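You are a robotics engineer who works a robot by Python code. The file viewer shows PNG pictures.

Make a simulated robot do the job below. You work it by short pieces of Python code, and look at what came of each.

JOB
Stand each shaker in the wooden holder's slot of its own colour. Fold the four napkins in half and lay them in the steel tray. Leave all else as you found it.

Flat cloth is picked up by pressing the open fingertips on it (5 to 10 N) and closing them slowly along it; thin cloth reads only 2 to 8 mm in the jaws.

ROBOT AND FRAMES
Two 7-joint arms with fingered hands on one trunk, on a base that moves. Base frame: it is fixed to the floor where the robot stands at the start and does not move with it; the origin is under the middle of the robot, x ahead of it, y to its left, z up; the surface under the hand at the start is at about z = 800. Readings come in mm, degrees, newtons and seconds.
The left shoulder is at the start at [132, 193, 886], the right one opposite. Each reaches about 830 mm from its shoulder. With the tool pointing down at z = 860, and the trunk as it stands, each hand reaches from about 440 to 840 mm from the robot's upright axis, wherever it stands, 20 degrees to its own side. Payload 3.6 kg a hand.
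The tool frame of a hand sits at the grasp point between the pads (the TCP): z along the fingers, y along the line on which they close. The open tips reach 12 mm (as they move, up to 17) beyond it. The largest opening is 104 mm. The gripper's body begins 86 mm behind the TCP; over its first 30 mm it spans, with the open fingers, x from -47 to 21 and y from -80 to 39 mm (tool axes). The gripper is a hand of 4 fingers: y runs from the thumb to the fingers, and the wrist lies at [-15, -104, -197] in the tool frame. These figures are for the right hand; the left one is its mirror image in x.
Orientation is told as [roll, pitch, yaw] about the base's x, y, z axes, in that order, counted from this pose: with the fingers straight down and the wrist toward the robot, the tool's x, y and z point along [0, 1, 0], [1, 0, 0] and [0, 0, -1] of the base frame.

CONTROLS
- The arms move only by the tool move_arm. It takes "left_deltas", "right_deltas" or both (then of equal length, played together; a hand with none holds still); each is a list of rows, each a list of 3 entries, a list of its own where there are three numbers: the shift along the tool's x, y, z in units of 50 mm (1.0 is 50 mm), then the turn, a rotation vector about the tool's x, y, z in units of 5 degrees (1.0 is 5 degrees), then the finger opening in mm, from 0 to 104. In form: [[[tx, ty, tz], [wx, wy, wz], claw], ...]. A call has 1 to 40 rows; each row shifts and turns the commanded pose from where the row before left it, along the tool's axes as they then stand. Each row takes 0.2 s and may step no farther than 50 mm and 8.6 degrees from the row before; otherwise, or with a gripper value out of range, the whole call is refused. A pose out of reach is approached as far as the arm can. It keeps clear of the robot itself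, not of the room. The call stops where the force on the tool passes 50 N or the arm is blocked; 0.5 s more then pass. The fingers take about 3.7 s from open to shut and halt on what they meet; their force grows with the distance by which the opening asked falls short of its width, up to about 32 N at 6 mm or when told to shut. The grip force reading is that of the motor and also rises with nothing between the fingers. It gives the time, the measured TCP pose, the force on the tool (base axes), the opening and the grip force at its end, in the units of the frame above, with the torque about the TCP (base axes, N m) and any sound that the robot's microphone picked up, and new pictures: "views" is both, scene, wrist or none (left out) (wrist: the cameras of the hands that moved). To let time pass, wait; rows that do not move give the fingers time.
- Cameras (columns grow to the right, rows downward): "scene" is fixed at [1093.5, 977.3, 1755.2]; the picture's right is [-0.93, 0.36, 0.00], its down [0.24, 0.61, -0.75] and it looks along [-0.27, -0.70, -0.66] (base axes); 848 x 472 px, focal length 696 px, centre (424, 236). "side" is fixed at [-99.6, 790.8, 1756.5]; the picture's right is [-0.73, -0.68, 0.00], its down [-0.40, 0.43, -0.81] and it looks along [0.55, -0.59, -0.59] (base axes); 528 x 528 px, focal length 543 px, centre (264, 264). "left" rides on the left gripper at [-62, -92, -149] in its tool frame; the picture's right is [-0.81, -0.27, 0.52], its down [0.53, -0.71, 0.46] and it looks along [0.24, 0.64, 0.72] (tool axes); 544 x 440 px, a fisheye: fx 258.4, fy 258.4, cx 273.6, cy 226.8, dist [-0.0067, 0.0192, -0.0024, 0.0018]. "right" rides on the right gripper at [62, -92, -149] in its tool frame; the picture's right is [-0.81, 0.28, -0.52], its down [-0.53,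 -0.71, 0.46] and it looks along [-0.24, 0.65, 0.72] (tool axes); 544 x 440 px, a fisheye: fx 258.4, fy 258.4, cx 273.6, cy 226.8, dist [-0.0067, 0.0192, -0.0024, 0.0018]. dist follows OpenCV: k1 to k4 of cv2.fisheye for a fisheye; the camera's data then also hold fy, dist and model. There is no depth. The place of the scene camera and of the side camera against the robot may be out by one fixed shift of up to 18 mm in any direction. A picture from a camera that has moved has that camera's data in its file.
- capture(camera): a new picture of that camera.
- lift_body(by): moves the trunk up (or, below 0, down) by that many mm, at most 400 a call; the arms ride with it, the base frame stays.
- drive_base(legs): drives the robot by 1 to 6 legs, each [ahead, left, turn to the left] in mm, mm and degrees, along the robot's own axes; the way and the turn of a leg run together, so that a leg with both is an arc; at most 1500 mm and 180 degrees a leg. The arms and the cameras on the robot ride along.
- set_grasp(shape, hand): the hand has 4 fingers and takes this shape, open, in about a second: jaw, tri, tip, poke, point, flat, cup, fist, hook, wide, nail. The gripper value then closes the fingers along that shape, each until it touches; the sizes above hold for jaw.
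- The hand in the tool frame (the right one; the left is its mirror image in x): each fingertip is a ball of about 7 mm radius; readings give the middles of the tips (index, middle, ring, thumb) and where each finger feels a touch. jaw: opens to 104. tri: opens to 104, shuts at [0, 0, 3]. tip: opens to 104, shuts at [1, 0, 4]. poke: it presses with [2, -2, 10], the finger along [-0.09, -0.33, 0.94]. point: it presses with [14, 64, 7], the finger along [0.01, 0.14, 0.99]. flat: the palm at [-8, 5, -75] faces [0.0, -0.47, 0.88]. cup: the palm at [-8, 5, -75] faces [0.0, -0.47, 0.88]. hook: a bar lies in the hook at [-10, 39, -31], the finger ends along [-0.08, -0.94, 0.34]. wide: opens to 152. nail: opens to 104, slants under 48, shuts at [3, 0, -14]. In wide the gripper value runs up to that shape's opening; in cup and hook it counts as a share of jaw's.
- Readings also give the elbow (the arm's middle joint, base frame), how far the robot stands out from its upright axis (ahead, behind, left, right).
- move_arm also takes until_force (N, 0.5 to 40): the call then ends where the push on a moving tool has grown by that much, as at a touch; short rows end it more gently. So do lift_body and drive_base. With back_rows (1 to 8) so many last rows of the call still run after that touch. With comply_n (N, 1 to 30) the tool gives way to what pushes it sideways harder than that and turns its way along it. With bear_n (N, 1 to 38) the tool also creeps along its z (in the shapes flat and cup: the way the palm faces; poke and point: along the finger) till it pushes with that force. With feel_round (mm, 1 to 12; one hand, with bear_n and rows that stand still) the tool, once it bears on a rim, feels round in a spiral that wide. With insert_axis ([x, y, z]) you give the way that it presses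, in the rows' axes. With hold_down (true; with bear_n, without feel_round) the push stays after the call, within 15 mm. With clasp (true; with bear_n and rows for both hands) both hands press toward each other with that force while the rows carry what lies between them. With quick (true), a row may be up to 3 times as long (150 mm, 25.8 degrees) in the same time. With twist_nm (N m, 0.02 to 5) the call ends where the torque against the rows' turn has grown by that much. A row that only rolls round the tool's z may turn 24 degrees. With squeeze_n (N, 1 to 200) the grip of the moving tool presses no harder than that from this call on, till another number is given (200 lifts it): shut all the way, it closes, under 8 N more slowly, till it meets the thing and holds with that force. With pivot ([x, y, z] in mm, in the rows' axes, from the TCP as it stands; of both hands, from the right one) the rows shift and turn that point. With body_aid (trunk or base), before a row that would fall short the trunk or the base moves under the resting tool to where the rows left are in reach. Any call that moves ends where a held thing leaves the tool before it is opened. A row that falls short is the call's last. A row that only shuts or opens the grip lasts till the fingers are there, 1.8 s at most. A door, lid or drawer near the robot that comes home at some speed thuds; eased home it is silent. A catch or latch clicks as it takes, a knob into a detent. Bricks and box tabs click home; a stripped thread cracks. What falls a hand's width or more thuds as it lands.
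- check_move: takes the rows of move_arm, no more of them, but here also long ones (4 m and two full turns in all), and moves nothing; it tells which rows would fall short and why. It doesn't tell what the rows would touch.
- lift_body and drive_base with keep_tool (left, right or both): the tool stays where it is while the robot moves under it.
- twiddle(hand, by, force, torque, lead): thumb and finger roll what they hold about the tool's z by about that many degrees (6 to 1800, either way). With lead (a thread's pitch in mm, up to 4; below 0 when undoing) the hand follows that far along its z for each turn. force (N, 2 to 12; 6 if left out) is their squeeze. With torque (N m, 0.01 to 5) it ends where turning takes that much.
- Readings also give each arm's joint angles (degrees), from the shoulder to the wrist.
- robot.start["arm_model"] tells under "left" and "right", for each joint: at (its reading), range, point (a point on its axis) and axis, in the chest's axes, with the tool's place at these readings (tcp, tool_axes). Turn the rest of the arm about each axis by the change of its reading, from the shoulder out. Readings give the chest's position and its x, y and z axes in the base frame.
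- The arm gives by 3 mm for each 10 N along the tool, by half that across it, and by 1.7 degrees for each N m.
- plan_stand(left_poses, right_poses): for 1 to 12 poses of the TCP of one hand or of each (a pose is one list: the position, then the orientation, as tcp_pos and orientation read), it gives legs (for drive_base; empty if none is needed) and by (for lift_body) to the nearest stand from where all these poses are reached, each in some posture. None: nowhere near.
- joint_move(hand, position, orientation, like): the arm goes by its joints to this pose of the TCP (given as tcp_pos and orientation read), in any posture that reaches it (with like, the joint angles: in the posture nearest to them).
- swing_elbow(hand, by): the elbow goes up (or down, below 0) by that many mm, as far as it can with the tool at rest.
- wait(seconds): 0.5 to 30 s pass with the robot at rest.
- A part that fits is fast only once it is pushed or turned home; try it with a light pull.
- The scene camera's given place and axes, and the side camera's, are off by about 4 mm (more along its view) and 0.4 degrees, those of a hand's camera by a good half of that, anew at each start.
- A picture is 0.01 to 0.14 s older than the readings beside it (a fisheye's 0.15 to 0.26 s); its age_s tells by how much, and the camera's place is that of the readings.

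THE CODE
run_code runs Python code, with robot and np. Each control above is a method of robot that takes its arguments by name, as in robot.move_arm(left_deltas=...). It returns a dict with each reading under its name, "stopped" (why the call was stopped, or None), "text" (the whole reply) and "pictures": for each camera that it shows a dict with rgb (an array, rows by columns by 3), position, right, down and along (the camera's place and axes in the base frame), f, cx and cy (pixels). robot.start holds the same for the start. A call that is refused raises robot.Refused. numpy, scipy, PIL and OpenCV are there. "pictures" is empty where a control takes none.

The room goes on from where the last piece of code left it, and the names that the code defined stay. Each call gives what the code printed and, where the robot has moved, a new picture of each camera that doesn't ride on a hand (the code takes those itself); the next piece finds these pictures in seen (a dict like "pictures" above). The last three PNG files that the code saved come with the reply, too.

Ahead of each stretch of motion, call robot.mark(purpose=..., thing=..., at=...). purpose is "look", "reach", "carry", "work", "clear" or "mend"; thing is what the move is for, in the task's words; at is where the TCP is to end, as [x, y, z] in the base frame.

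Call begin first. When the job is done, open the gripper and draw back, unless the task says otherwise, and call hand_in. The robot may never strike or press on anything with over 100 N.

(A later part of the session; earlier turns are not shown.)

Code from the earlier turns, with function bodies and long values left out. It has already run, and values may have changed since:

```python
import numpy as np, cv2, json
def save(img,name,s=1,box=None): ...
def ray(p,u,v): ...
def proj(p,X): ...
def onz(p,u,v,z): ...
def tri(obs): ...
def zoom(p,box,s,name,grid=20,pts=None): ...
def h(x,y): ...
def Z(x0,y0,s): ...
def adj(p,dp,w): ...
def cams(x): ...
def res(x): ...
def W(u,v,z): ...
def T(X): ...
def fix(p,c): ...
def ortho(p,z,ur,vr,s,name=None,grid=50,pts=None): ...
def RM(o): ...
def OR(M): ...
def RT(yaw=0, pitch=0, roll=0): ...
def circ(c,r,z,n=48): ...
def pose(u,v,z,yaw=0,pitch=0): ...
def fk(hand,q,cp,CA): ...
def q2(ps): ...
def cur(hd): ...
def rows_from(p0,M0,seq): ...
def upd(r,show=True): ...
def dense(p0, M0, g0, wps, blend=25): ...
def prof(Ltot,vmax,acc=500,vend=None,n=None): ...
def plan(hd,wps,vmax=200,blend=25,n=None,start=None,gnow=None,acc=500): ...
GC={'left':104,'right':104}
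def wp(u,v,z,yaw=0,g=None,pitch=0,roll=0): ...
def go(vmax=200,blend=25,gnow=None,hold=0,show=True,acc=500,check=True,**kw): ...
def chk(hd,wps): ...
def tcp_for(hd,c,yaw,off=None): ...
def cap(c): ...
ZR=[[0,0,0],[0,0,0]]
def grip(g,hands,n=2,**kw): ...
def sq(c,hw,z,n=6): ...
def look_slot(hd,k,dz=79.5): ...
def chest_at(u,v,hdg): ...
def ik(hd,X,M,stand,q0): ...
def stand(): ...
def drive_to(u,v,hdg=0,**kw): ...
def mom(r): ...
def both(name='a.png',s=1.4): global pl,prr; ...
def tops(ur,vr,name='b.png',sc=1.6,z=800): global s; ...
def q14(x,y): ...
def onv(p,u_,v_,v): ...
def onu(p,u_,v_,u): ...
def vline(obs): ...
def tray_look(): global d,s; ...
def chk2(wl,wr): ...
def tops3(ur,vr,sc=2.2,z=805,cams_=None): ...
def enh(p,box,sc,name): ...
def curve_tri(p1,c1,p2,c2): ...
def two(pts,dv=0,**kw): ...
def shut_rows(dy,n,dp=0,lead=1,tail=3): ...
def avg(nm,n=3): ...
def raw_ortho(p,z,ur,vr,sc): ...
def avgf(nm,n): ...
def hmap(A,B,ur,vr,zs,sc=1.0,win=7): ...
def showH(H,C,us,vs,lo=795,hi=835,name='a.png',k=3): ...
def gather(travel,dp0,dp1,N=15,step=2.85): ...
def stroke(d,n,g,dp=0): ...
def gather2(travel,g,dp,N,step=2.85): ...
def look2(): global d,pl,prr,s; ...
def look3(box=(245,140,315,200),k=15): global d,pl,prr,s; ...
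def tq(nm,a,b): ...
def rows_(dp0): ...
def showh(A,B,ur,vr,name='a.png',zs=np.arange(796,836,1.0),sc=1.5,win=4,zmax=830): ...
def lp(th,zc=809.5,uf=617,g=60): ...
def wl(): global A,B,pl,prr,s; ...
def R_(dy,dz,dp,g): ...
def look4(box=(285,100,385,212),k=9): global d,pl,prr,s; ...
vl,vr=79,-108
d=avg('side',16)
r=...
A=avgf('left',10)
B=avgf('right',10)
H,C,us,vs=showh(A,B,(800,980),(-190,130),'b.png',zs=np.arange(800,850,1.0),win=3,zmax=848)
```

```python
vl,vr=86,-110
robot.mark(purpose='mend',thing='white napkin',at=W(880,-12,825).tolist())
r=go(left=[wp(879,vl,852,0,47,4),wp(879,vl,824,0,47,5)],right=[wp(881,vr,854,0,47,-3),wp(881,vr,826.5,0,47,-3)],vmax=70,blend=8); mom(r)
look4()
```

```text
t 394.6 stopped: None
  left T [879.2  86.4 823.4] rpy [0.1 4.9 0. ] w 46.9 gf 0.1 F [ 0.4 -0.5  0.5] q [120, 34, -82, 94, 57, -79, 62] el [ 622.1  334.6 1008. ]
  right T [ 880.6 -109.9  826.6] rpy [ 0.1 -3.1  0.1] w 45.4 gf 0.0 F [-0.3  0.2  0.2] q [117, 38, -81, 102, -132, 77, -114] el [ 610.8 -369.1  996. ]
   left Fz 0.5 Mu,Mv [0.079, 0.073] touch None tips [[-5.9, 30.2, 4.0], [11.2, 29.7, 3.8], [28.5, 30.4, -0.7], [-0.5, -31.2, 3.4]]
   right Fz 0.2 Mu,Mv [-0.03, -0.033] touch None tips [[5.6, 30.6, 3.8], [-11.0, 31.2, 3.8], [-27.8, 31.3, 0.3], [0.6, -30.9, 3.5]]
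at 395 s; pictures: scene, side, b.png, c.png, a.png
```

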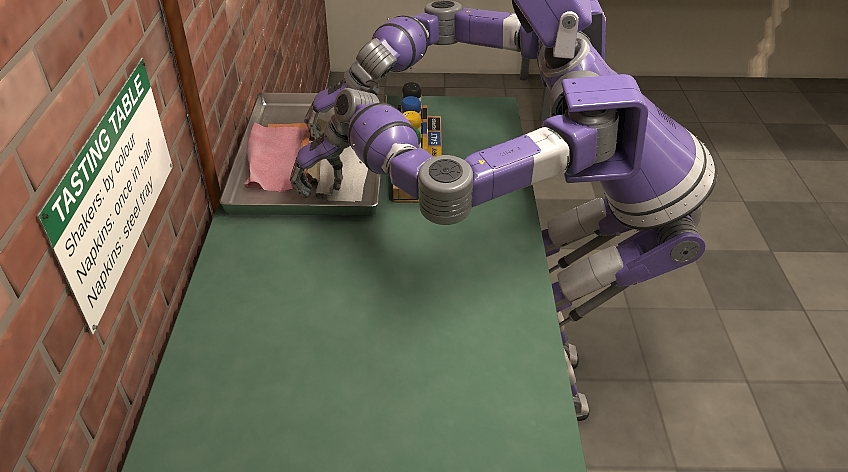

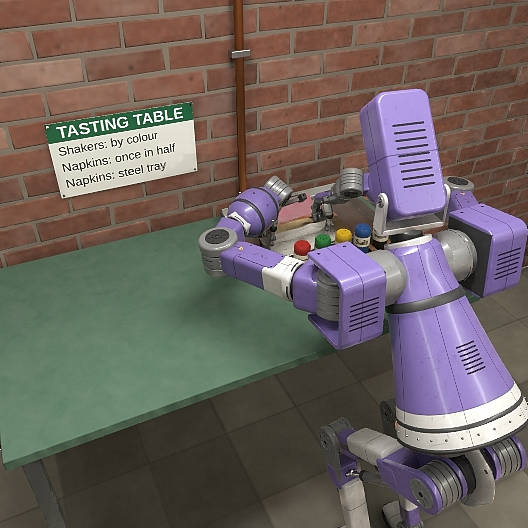

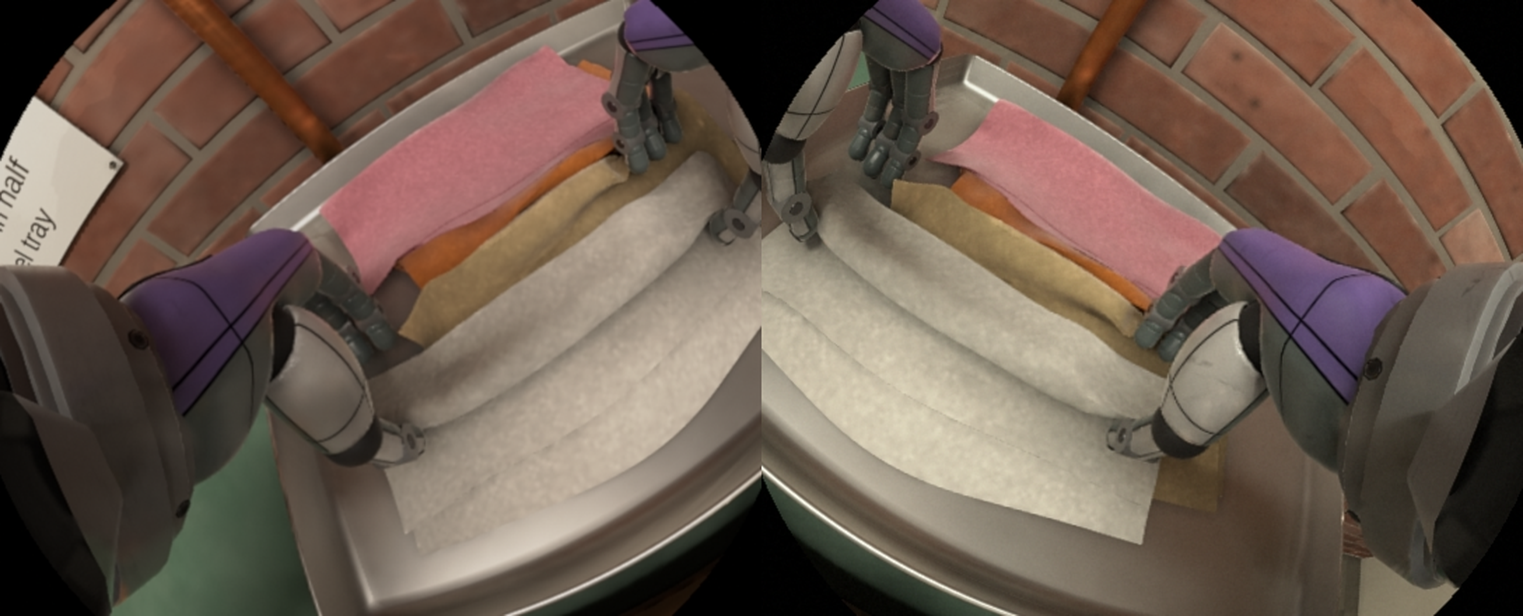

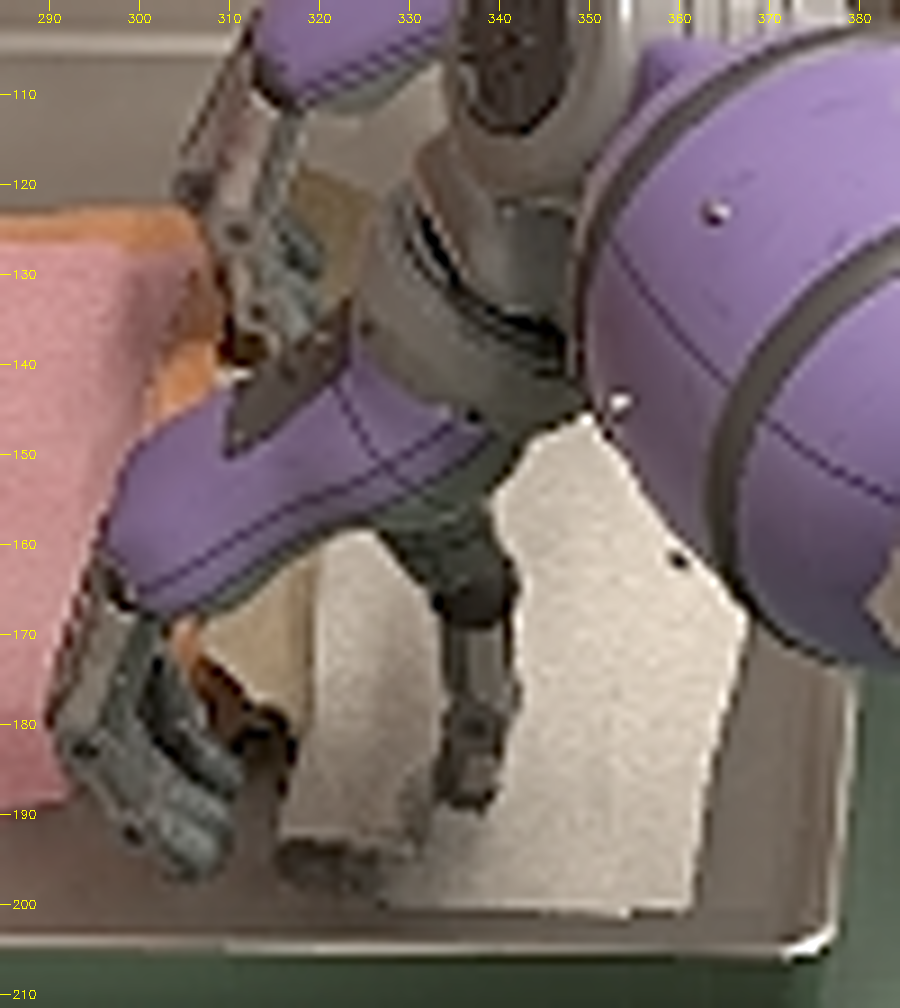

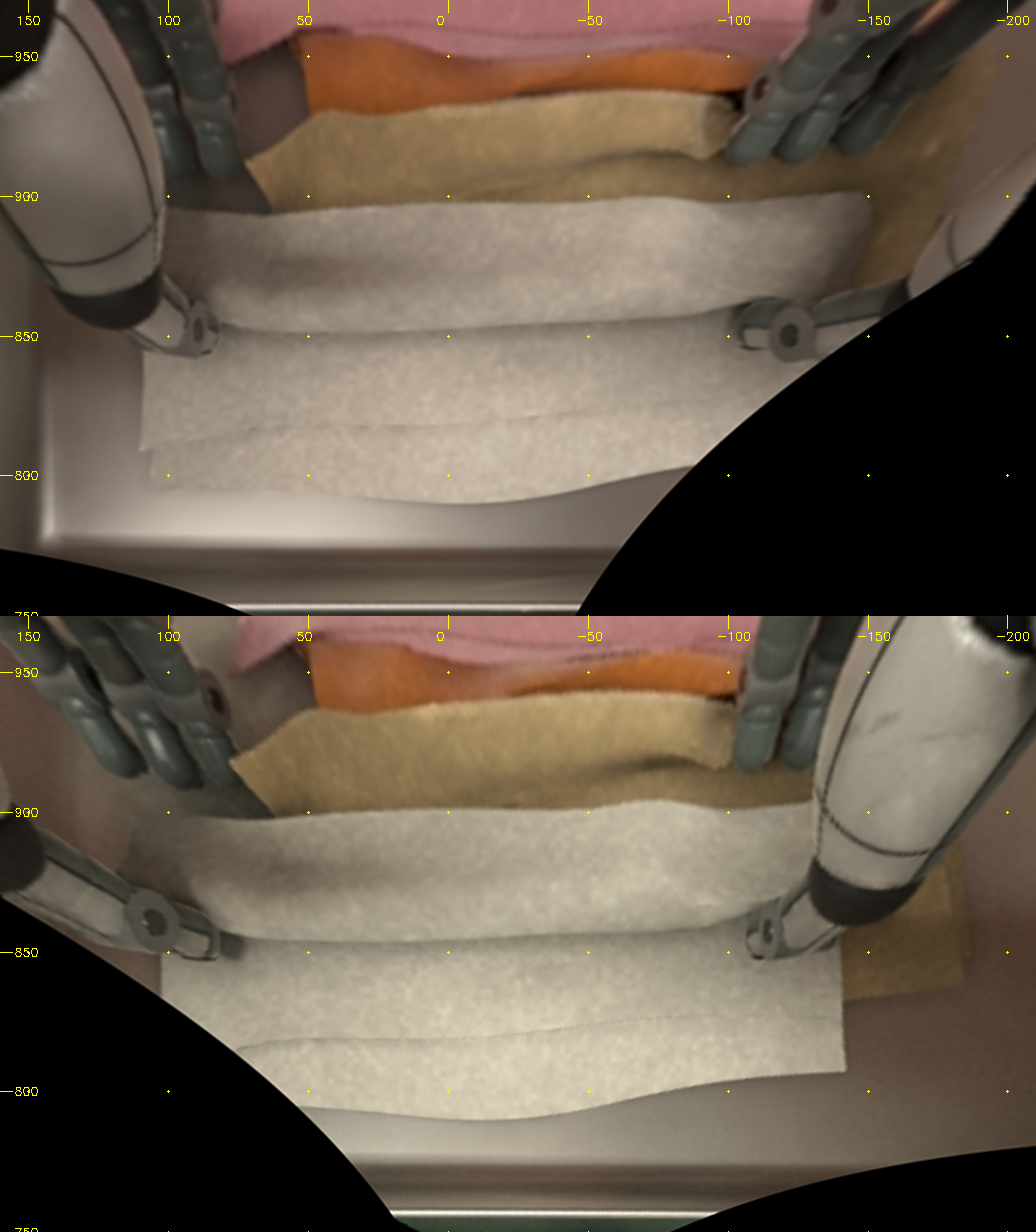

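```python
robot.mark(purpose='mend',thing='white napkin',at=W(880,-12,824).tolist())
ll=[R_(0,0.5,-0.5,0)]*4+[ZR+[0]]*6
rr=[R_(0,0,0,0)]*2+[R_(0,0.4,0.75,0)]*4+[ZR+[0]]*4
r=upd(robot.move_arm(left_deltas=ll,right_deltas=rr)); GC['left']=GC['right']=0; mom(r)
look4()
```

```text
t 397.1 stopped: None
  left T [878.7  86.3 822.2] rpy [0.1 3.2 0. ] w 0.0 gf 29.5 F [ 0.4 -1.1  0.8] q [120, 35, -82, 96, 55, -78, 63] el [ 620.7  338.3 1006. ]
  right T [ 880.5 -109.6  826.4] rpy [ 0.1 -0.1  0.1] w 0.0 gf 29.9 F [-0.8  0.6  3.2] q [118, 36, -80, 99, -129, 78, -116] el [ 614.  -363.6  998. ]
   left Fz 0.8 Mu,Mv [0.114, 0.066] touch None tips [[-7.2, 4.3, 5.3], [11.5, 2.8, 6.1], [27.9, 0.5, 0.5], [-0.6, -10.8, 5.4]]
   right Fz 3.2 Mu,Mv [-0.029, 0.021] touch None tips [[6.8, 2.5, 3.5], [-11.4, 3.3, 4.5], [-28.2, -1.0, 1.0], [-0.1, -10.6, 4.5]]
at 397 s; pictures: scene, side, b.png, c.png, a.png
```

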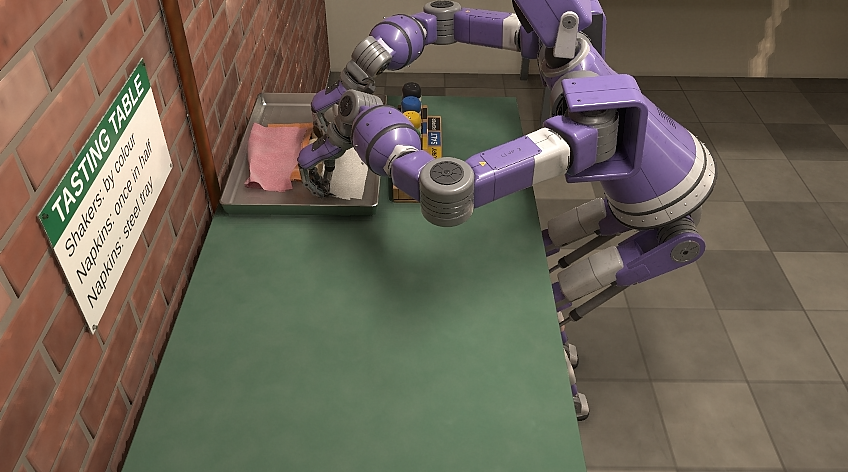

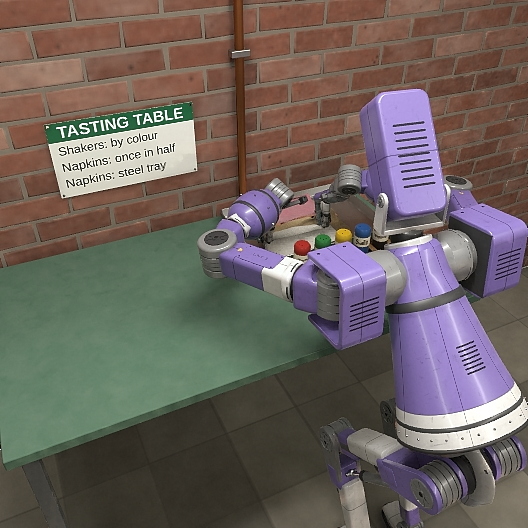

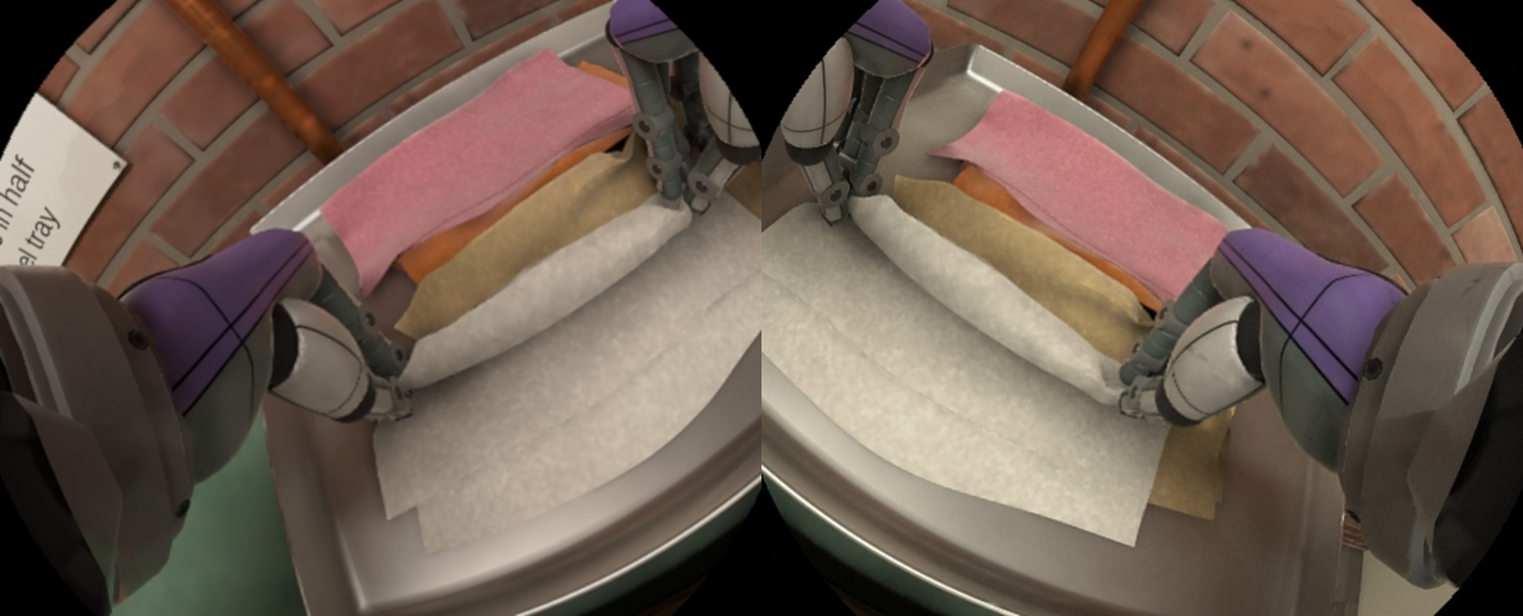

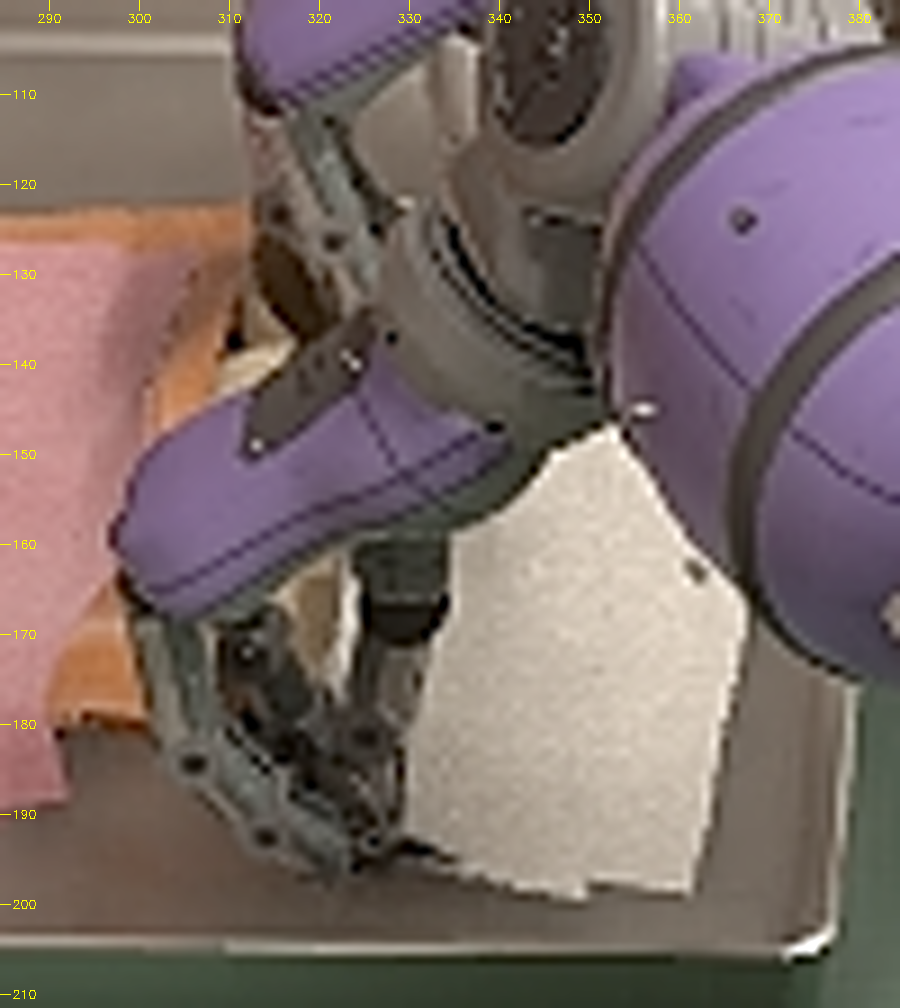

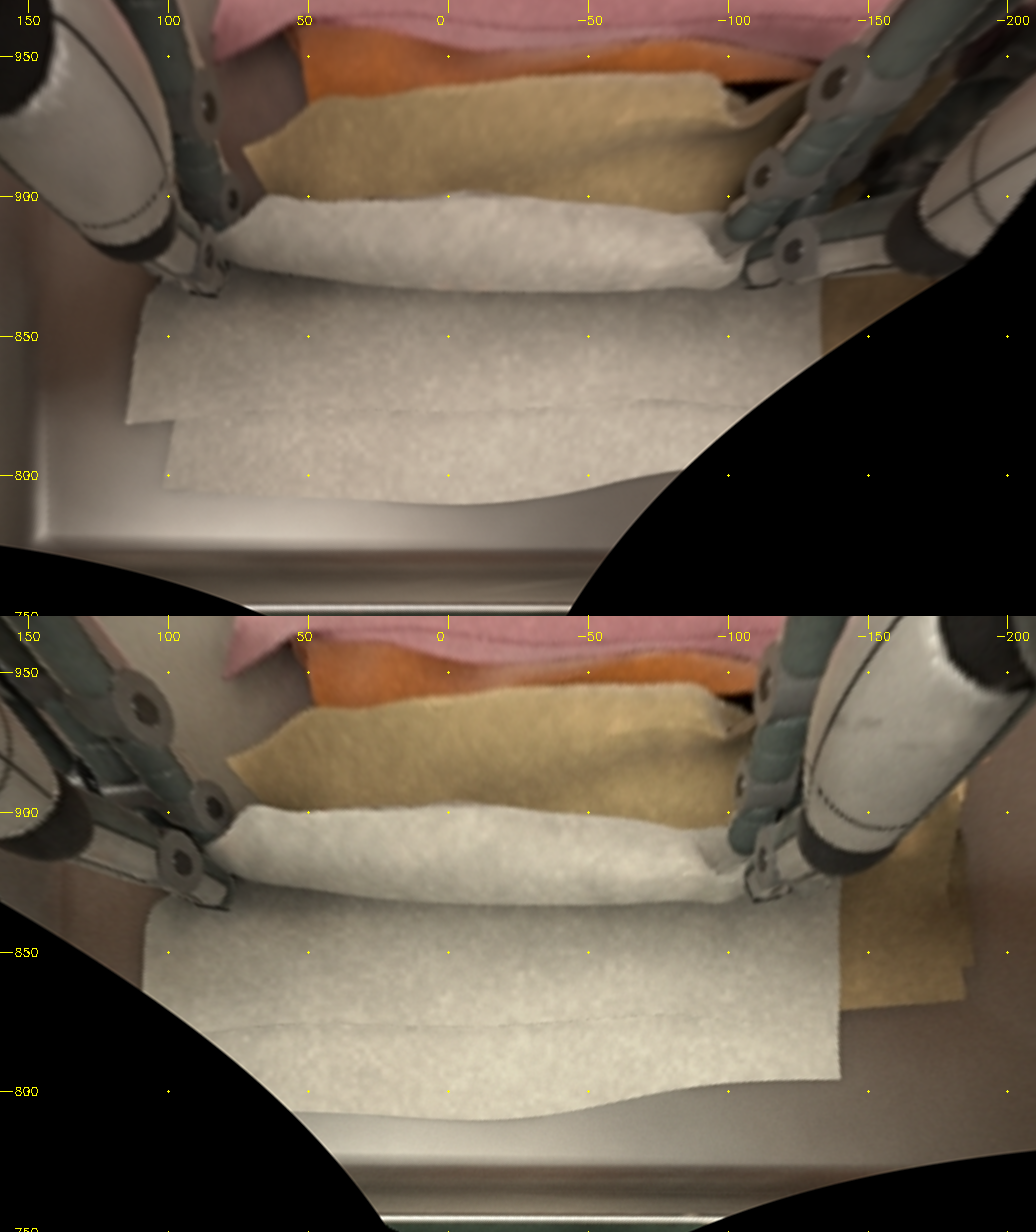

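```python
robot.mark(purpose='mend',thing='white napkin',at=W(872,-12,868).tolist())
r=go(left=[wp(876,vl,845,0,0,2),wp(868,vl,868,0,0,0)],right=[wp(879,vr,848,0,0,0),wp(872,vr,870,0,0,0)],vmax=50,blend=8,hold=1); mom(r)
look4()
```

```text
t 399.0 stopped: None
  left T [868.2  85.6 867.5] rpy [ 0.1 -0.3 -0.1] w 0.0 gf 29.7 F [ 0.6 -0.7  0. ] q [124, 37, -81, 102, 56, -82, 65] el [ 616.1  347.3 1026. ]
  right T [ 872.5 -109.7  869.2] rpy [0.1 0.3 0.1] w 0.0 gf 30.0 F [-0.1  0.4 -0.1] q [122, 37, -78, 100, -124, 82, -118] el [ 614.7 -365.4 1018. ]
   left Fz 0.0 Mu,Mv [0.062, 0.088] touch None tips [[-6.6, 5.0, 5.3], [12.7, 3.3, 6.3], [27.9, 0.5, 0.5], [-0.1, -7.6, 5.4]]
   right Fz -0.1 Mu,Mv [-0.002, -0.022] touch None tips [[5.9, 3.9, 4.1], [-11.8, 2.4, 5.7], [-27.7, -0.7, -0.2], [-0.1, -10.6, 4.5]]
at 399 s; pictures: scene, side, b.png, c.png, a.png
```

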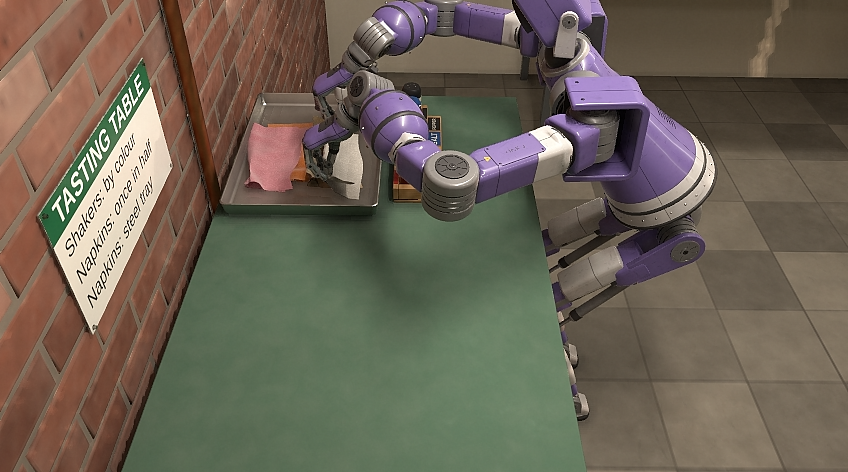

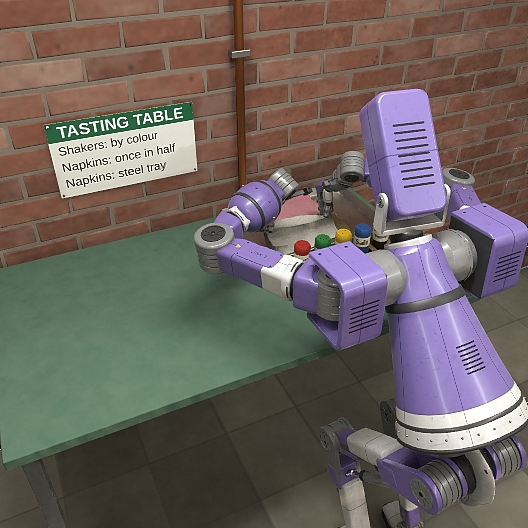

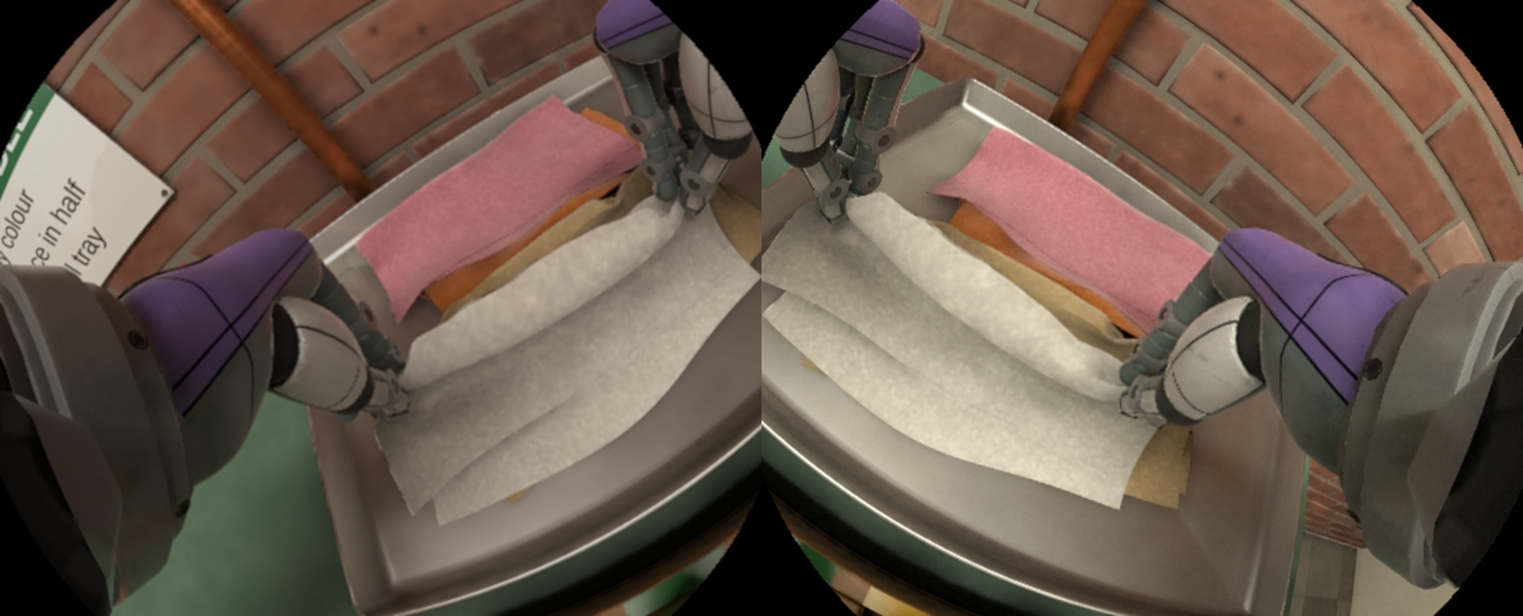

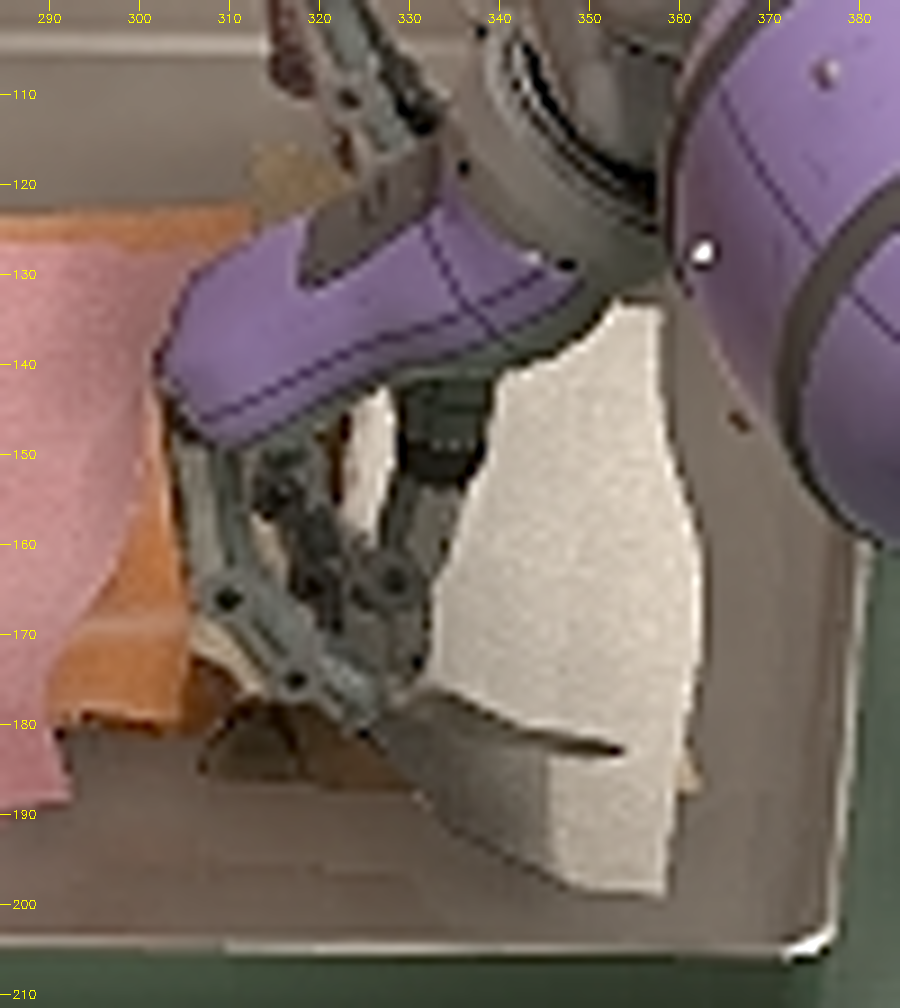

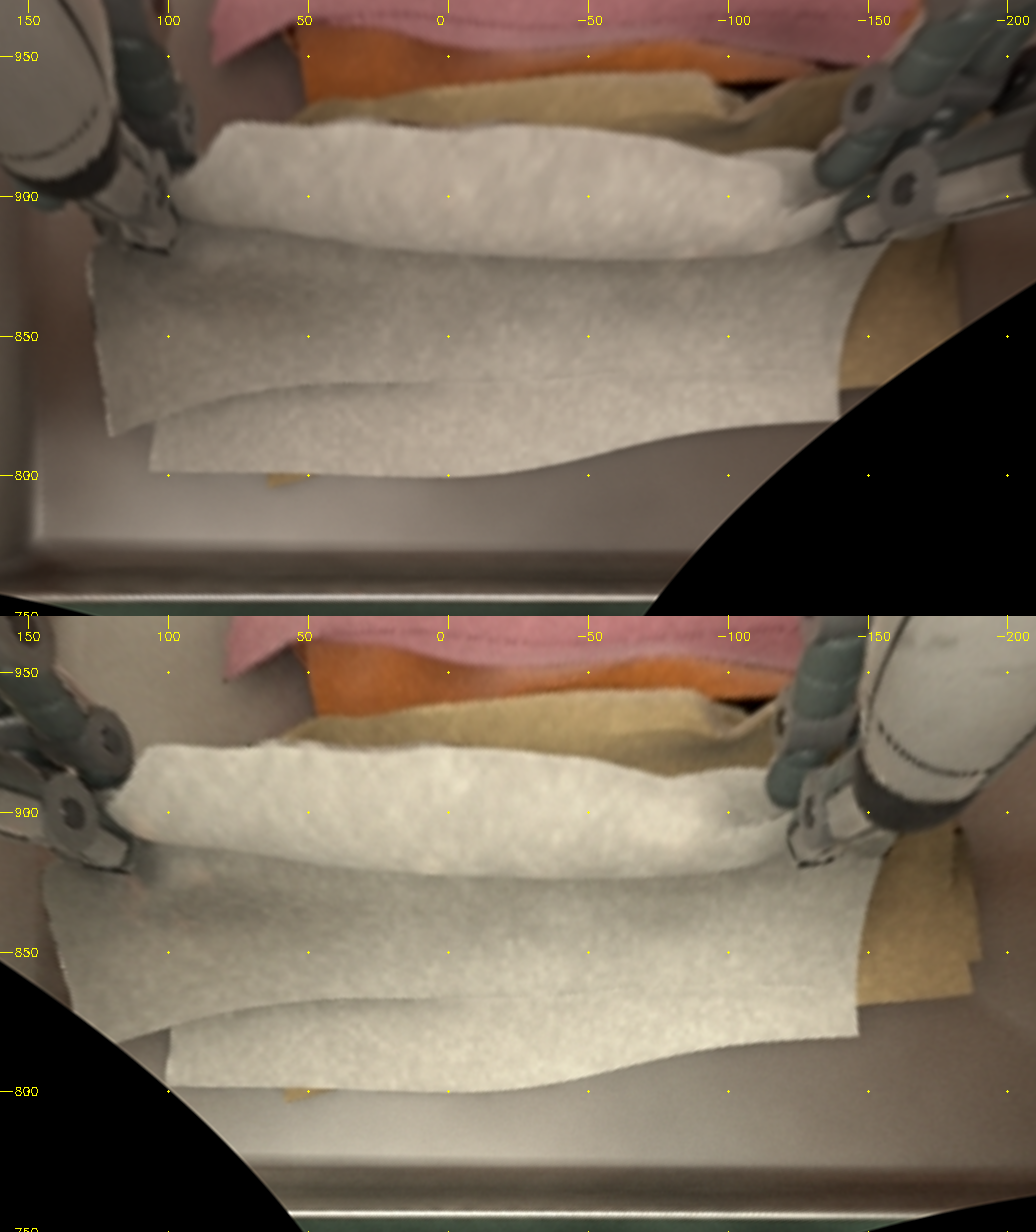

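```python
robot.mark(purpose='mend',thing='white napkin',at=W(797,-12,925).tolist())
r=go(left=[wp(845,vl,905,0,0,0),wp(797,vl-2,925,0,0,0)],right=[wp(850,vr,908,0,0,0),wp(797,vr,928,0,0,0)],vmax=90,blend=15,hold=2)
pl=avg('left',4); prr=avg('right',4); d=avg('side',8); s=avg('scene',8)
save(np.hstack([pl['rgb'],prr['rgb']]),'a.png',1.4)
zoom(s,(290,80,400,215),8,'c.png',10); zoom(d,(250,170,370,280),8,'b.png',10)
for p in (25,35,45):
    rl,_=plan('left',[wp(865,vl,833,0,0,p)],100); rr,_=plan('right',[wp(868,vr,835,0,0,p)],100)
    print(p,robot.check_move(left_deltas=rl,right_deltas=rr)['text'][:160].replace('\n',' | '))
```

```text
t 401.1 stopped: None
  left T [797.2  84.2 925.5] rpy [ 0.1  0.1 -0.1] w 0.0 gf 29.8 F [ 0.4 -0.8 -0.4] q [130, 41, -77, 116, 64, -93, 72] el [ 603.5  366.  1055. ]
  right T [ 796.9 -110.4  927.5] rpy [0.1 0.1 0. ] w 0.0 gf 30.1 F [ 0.   0.4 -0.1] q [127, 42, -73, 117, -117, 94, -110] el [ 600.  -388.3 1046. ]
25 every row is in reach | left fingertips at the last pose, as now bent (base frame): [[837.0, -240.0, 826.0], [842.0, -220.0, 826.0], [847.0, -206.0, 832.0], [830.
35 every row is in reach | left fingertips at the last pose, as now bent (base frame): [[836.0, -239.0, 826.0], [841.0, -220.0, 826.0], [847.0, -206.0, 832.0], [830.
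45 every row is in reach | left fingertips at the last pose, as now bent (base frame): [[835.0, -239.0, 826.0], [840.0, -220.0, 826.0], [847.0, -206.0, 832.0], [830.
at 402 s; pictures: scene, side, a.png, c.png, b.png
```

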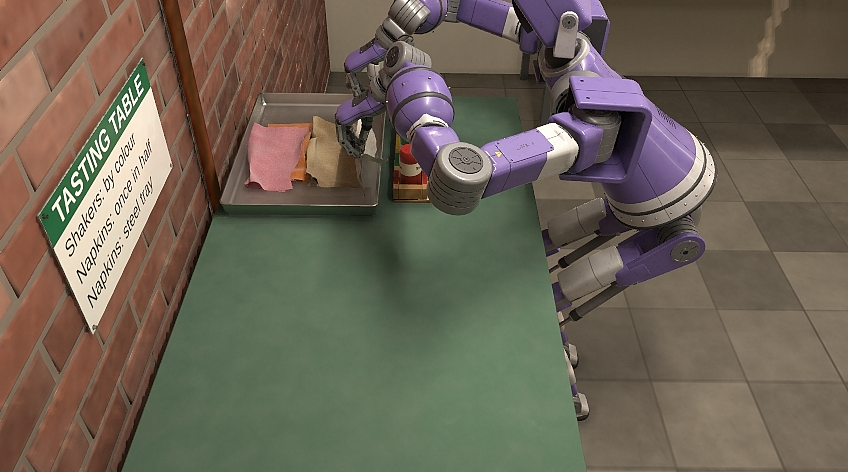

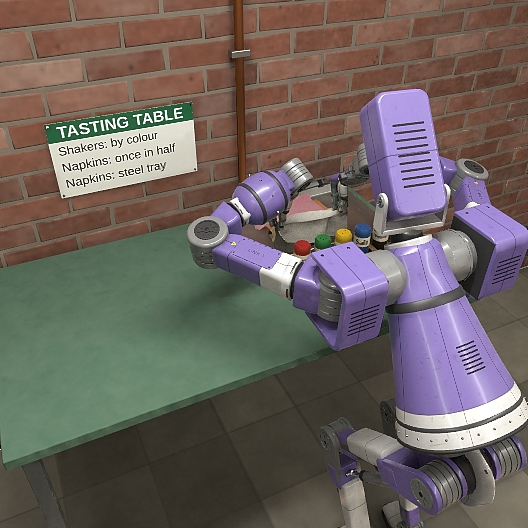

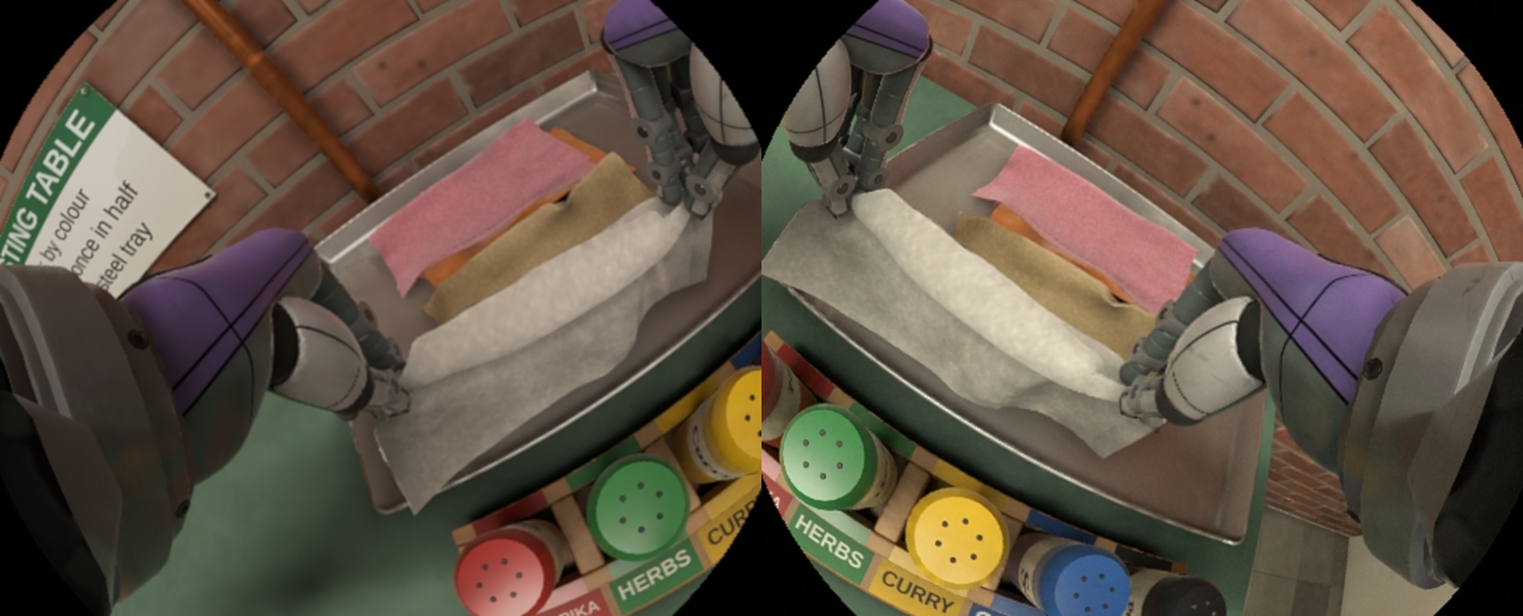

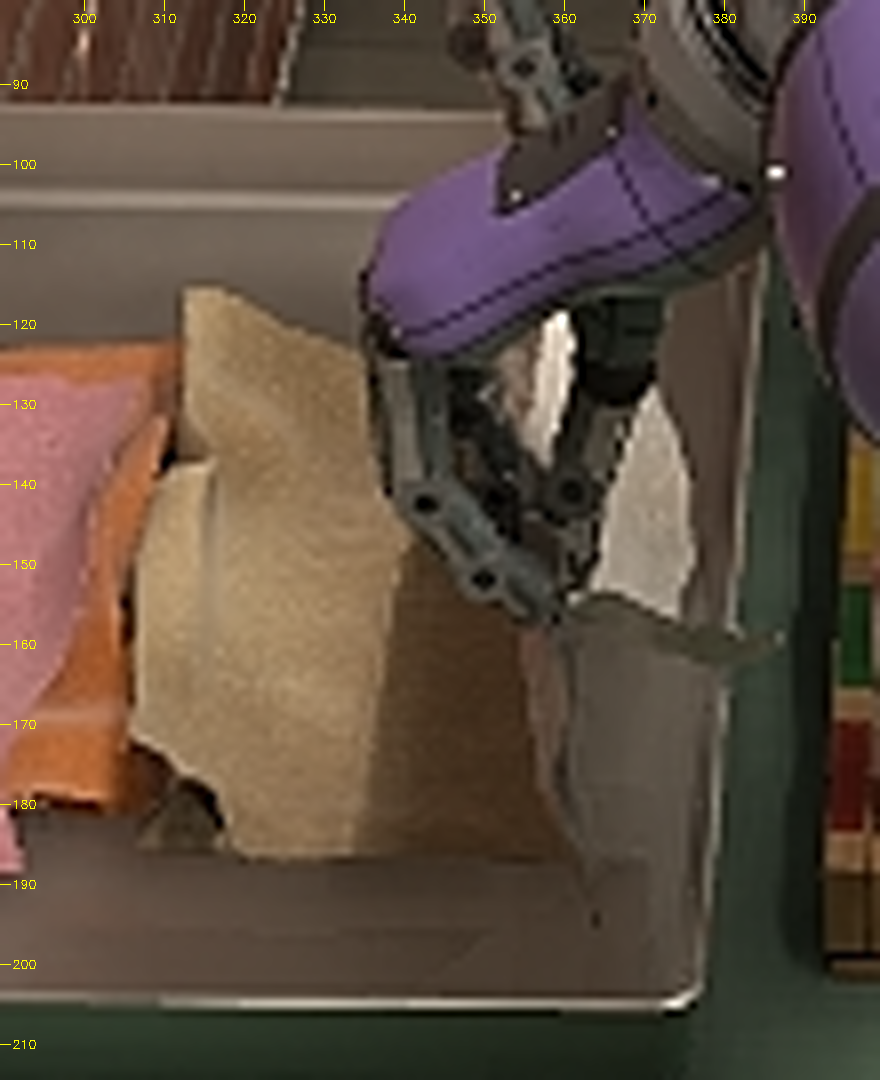

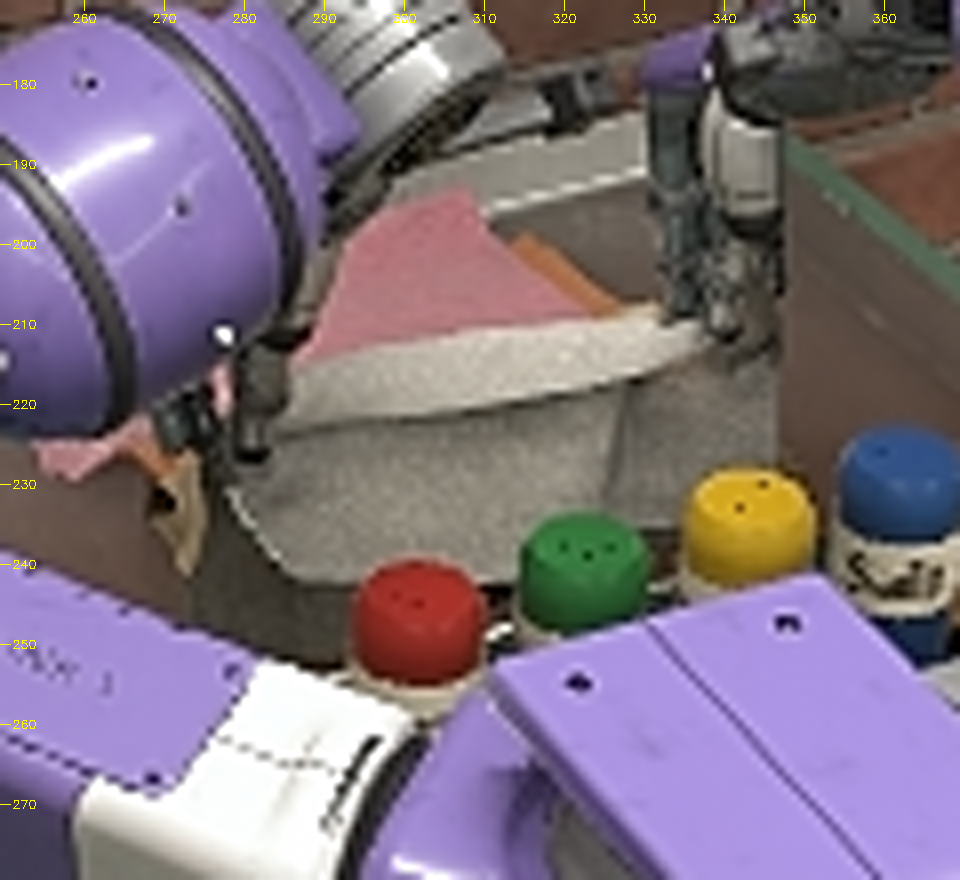

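```python
X,e=tri([(pl,*q14(415,513)),(s,387,159)]); print('top left corner',T(X),e,proj(d,X))
X,e=tri([(pl,*q14(415,513)),(d,286,242)]); print('top left corner',T(X),e)
tq('right corner',(707,279),(1102,459))
for v in (100,108): print(v,'bot-left',onv(s,364,195,v))
for x,y in [(286,242),(312,242),(335,236)]: print((x,y),[np.round(onu(d,x,y,u)).tolist() for u in (745,760,775,790,805)])
for x,y in [(460,472),(520,425),(580,393),(627,362),(640,315),(670,293)]:
    print('L',[np.round(onu(pl,*q14(x,y),u)).tolist() for u in (760,770,780,790,800)])
tq('bend',(627,362),(975,402)); tq('bend2',(640,315),(1020,405))
zoom(pl,(380,110,544,290),6,'a.png',20); zoom(prr,(120,220,300,350),6,'b.png',20)
```

```text
top left corner [739.1 102.4 902.8] [[-0.7, -2.3], [0.8, 0.1]] [285.  239.7]
top left corner [736.7 102.8 897.9] [[3.0, 1.0], [-0.7, -0.4]]
right corner [ 788.6 -146.5  811.7] [[-0.2, -0.2], [-0.1, 0.3]]
100 bot-left [793.4 100.  805. ]
108 bot-left [792.6 108.  811.3]
(286, 242) [[745.0, 96.0, 889.0], [760.0, 88.0, 878.0], [775.0, 80.0, 866.0], [790.0, 72.0, 855.0], [805.0, 64.0, 844.0]]
(312, 242) [[745.0, 10.0, 865.0], [760.0, 1.0, 853.0], [775.0, -8.0, 841.0], [790.0, -17.0, 829.0], [805.0, -26.0, 817.0]]
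(335, 236) [[745.0, -67.0, 863.0], [760.0, -78.0, 851.0], [775.0, -88.0, 840.0], [790.0, -98.0, 828.0], [805.0, -108.0, 816.0]]
L [[760.0, 88.0, 850.0], [770.0, 100.0, 808.0], [780.0, 112.0, 766.0], [790.0, 124.0, 724.0], [800.0, 136.0, 682.0]]
L [[760.0, 38.0, 882.0], [770.0, 41.0, 846.0], [780.0, 43.0, 809.0], [790.0, 46.0, 773.0], [800.0, 49.0, 737.0]]
L [[760.0, 0.0, 873.0], [770.0, -4.0, 835.0], [780.0, -8.0, 797.0], [790.0, -12.0, 760.0], [800.0, -16.0, 722.0]]
L [[760.0, -32.0, 871.0], [770.0, -43.0, 833.0], [780.0, -53.0, 795.0], [790.0, -63.0, 757.0], [800.0, -74.0, 718.0]]
L [[760.0, -36.0, 923.0], [770.0, -47.0, 895.0], [780.0, -58.0, 867.0], [790.0, -69.0, 838.0], [800.0, -80.0, 810.0]]
L [[760.0, -55.0, 922.0], [770.0, -70.0, 894.0], [780.0, -85.0, 865.0], [790.0, -99.0, 837.0], [800.0, -114.0, 808.0]]
bend [769.  -40.1 843.2] [[-0.9, -1.6], [-1.0, 1.6]]
bend2 [786.7 -67.1 843.3] [[0.8, 1.2], [0.7, -1.3]]
at 402 s; pictures: a.png, b.png
```

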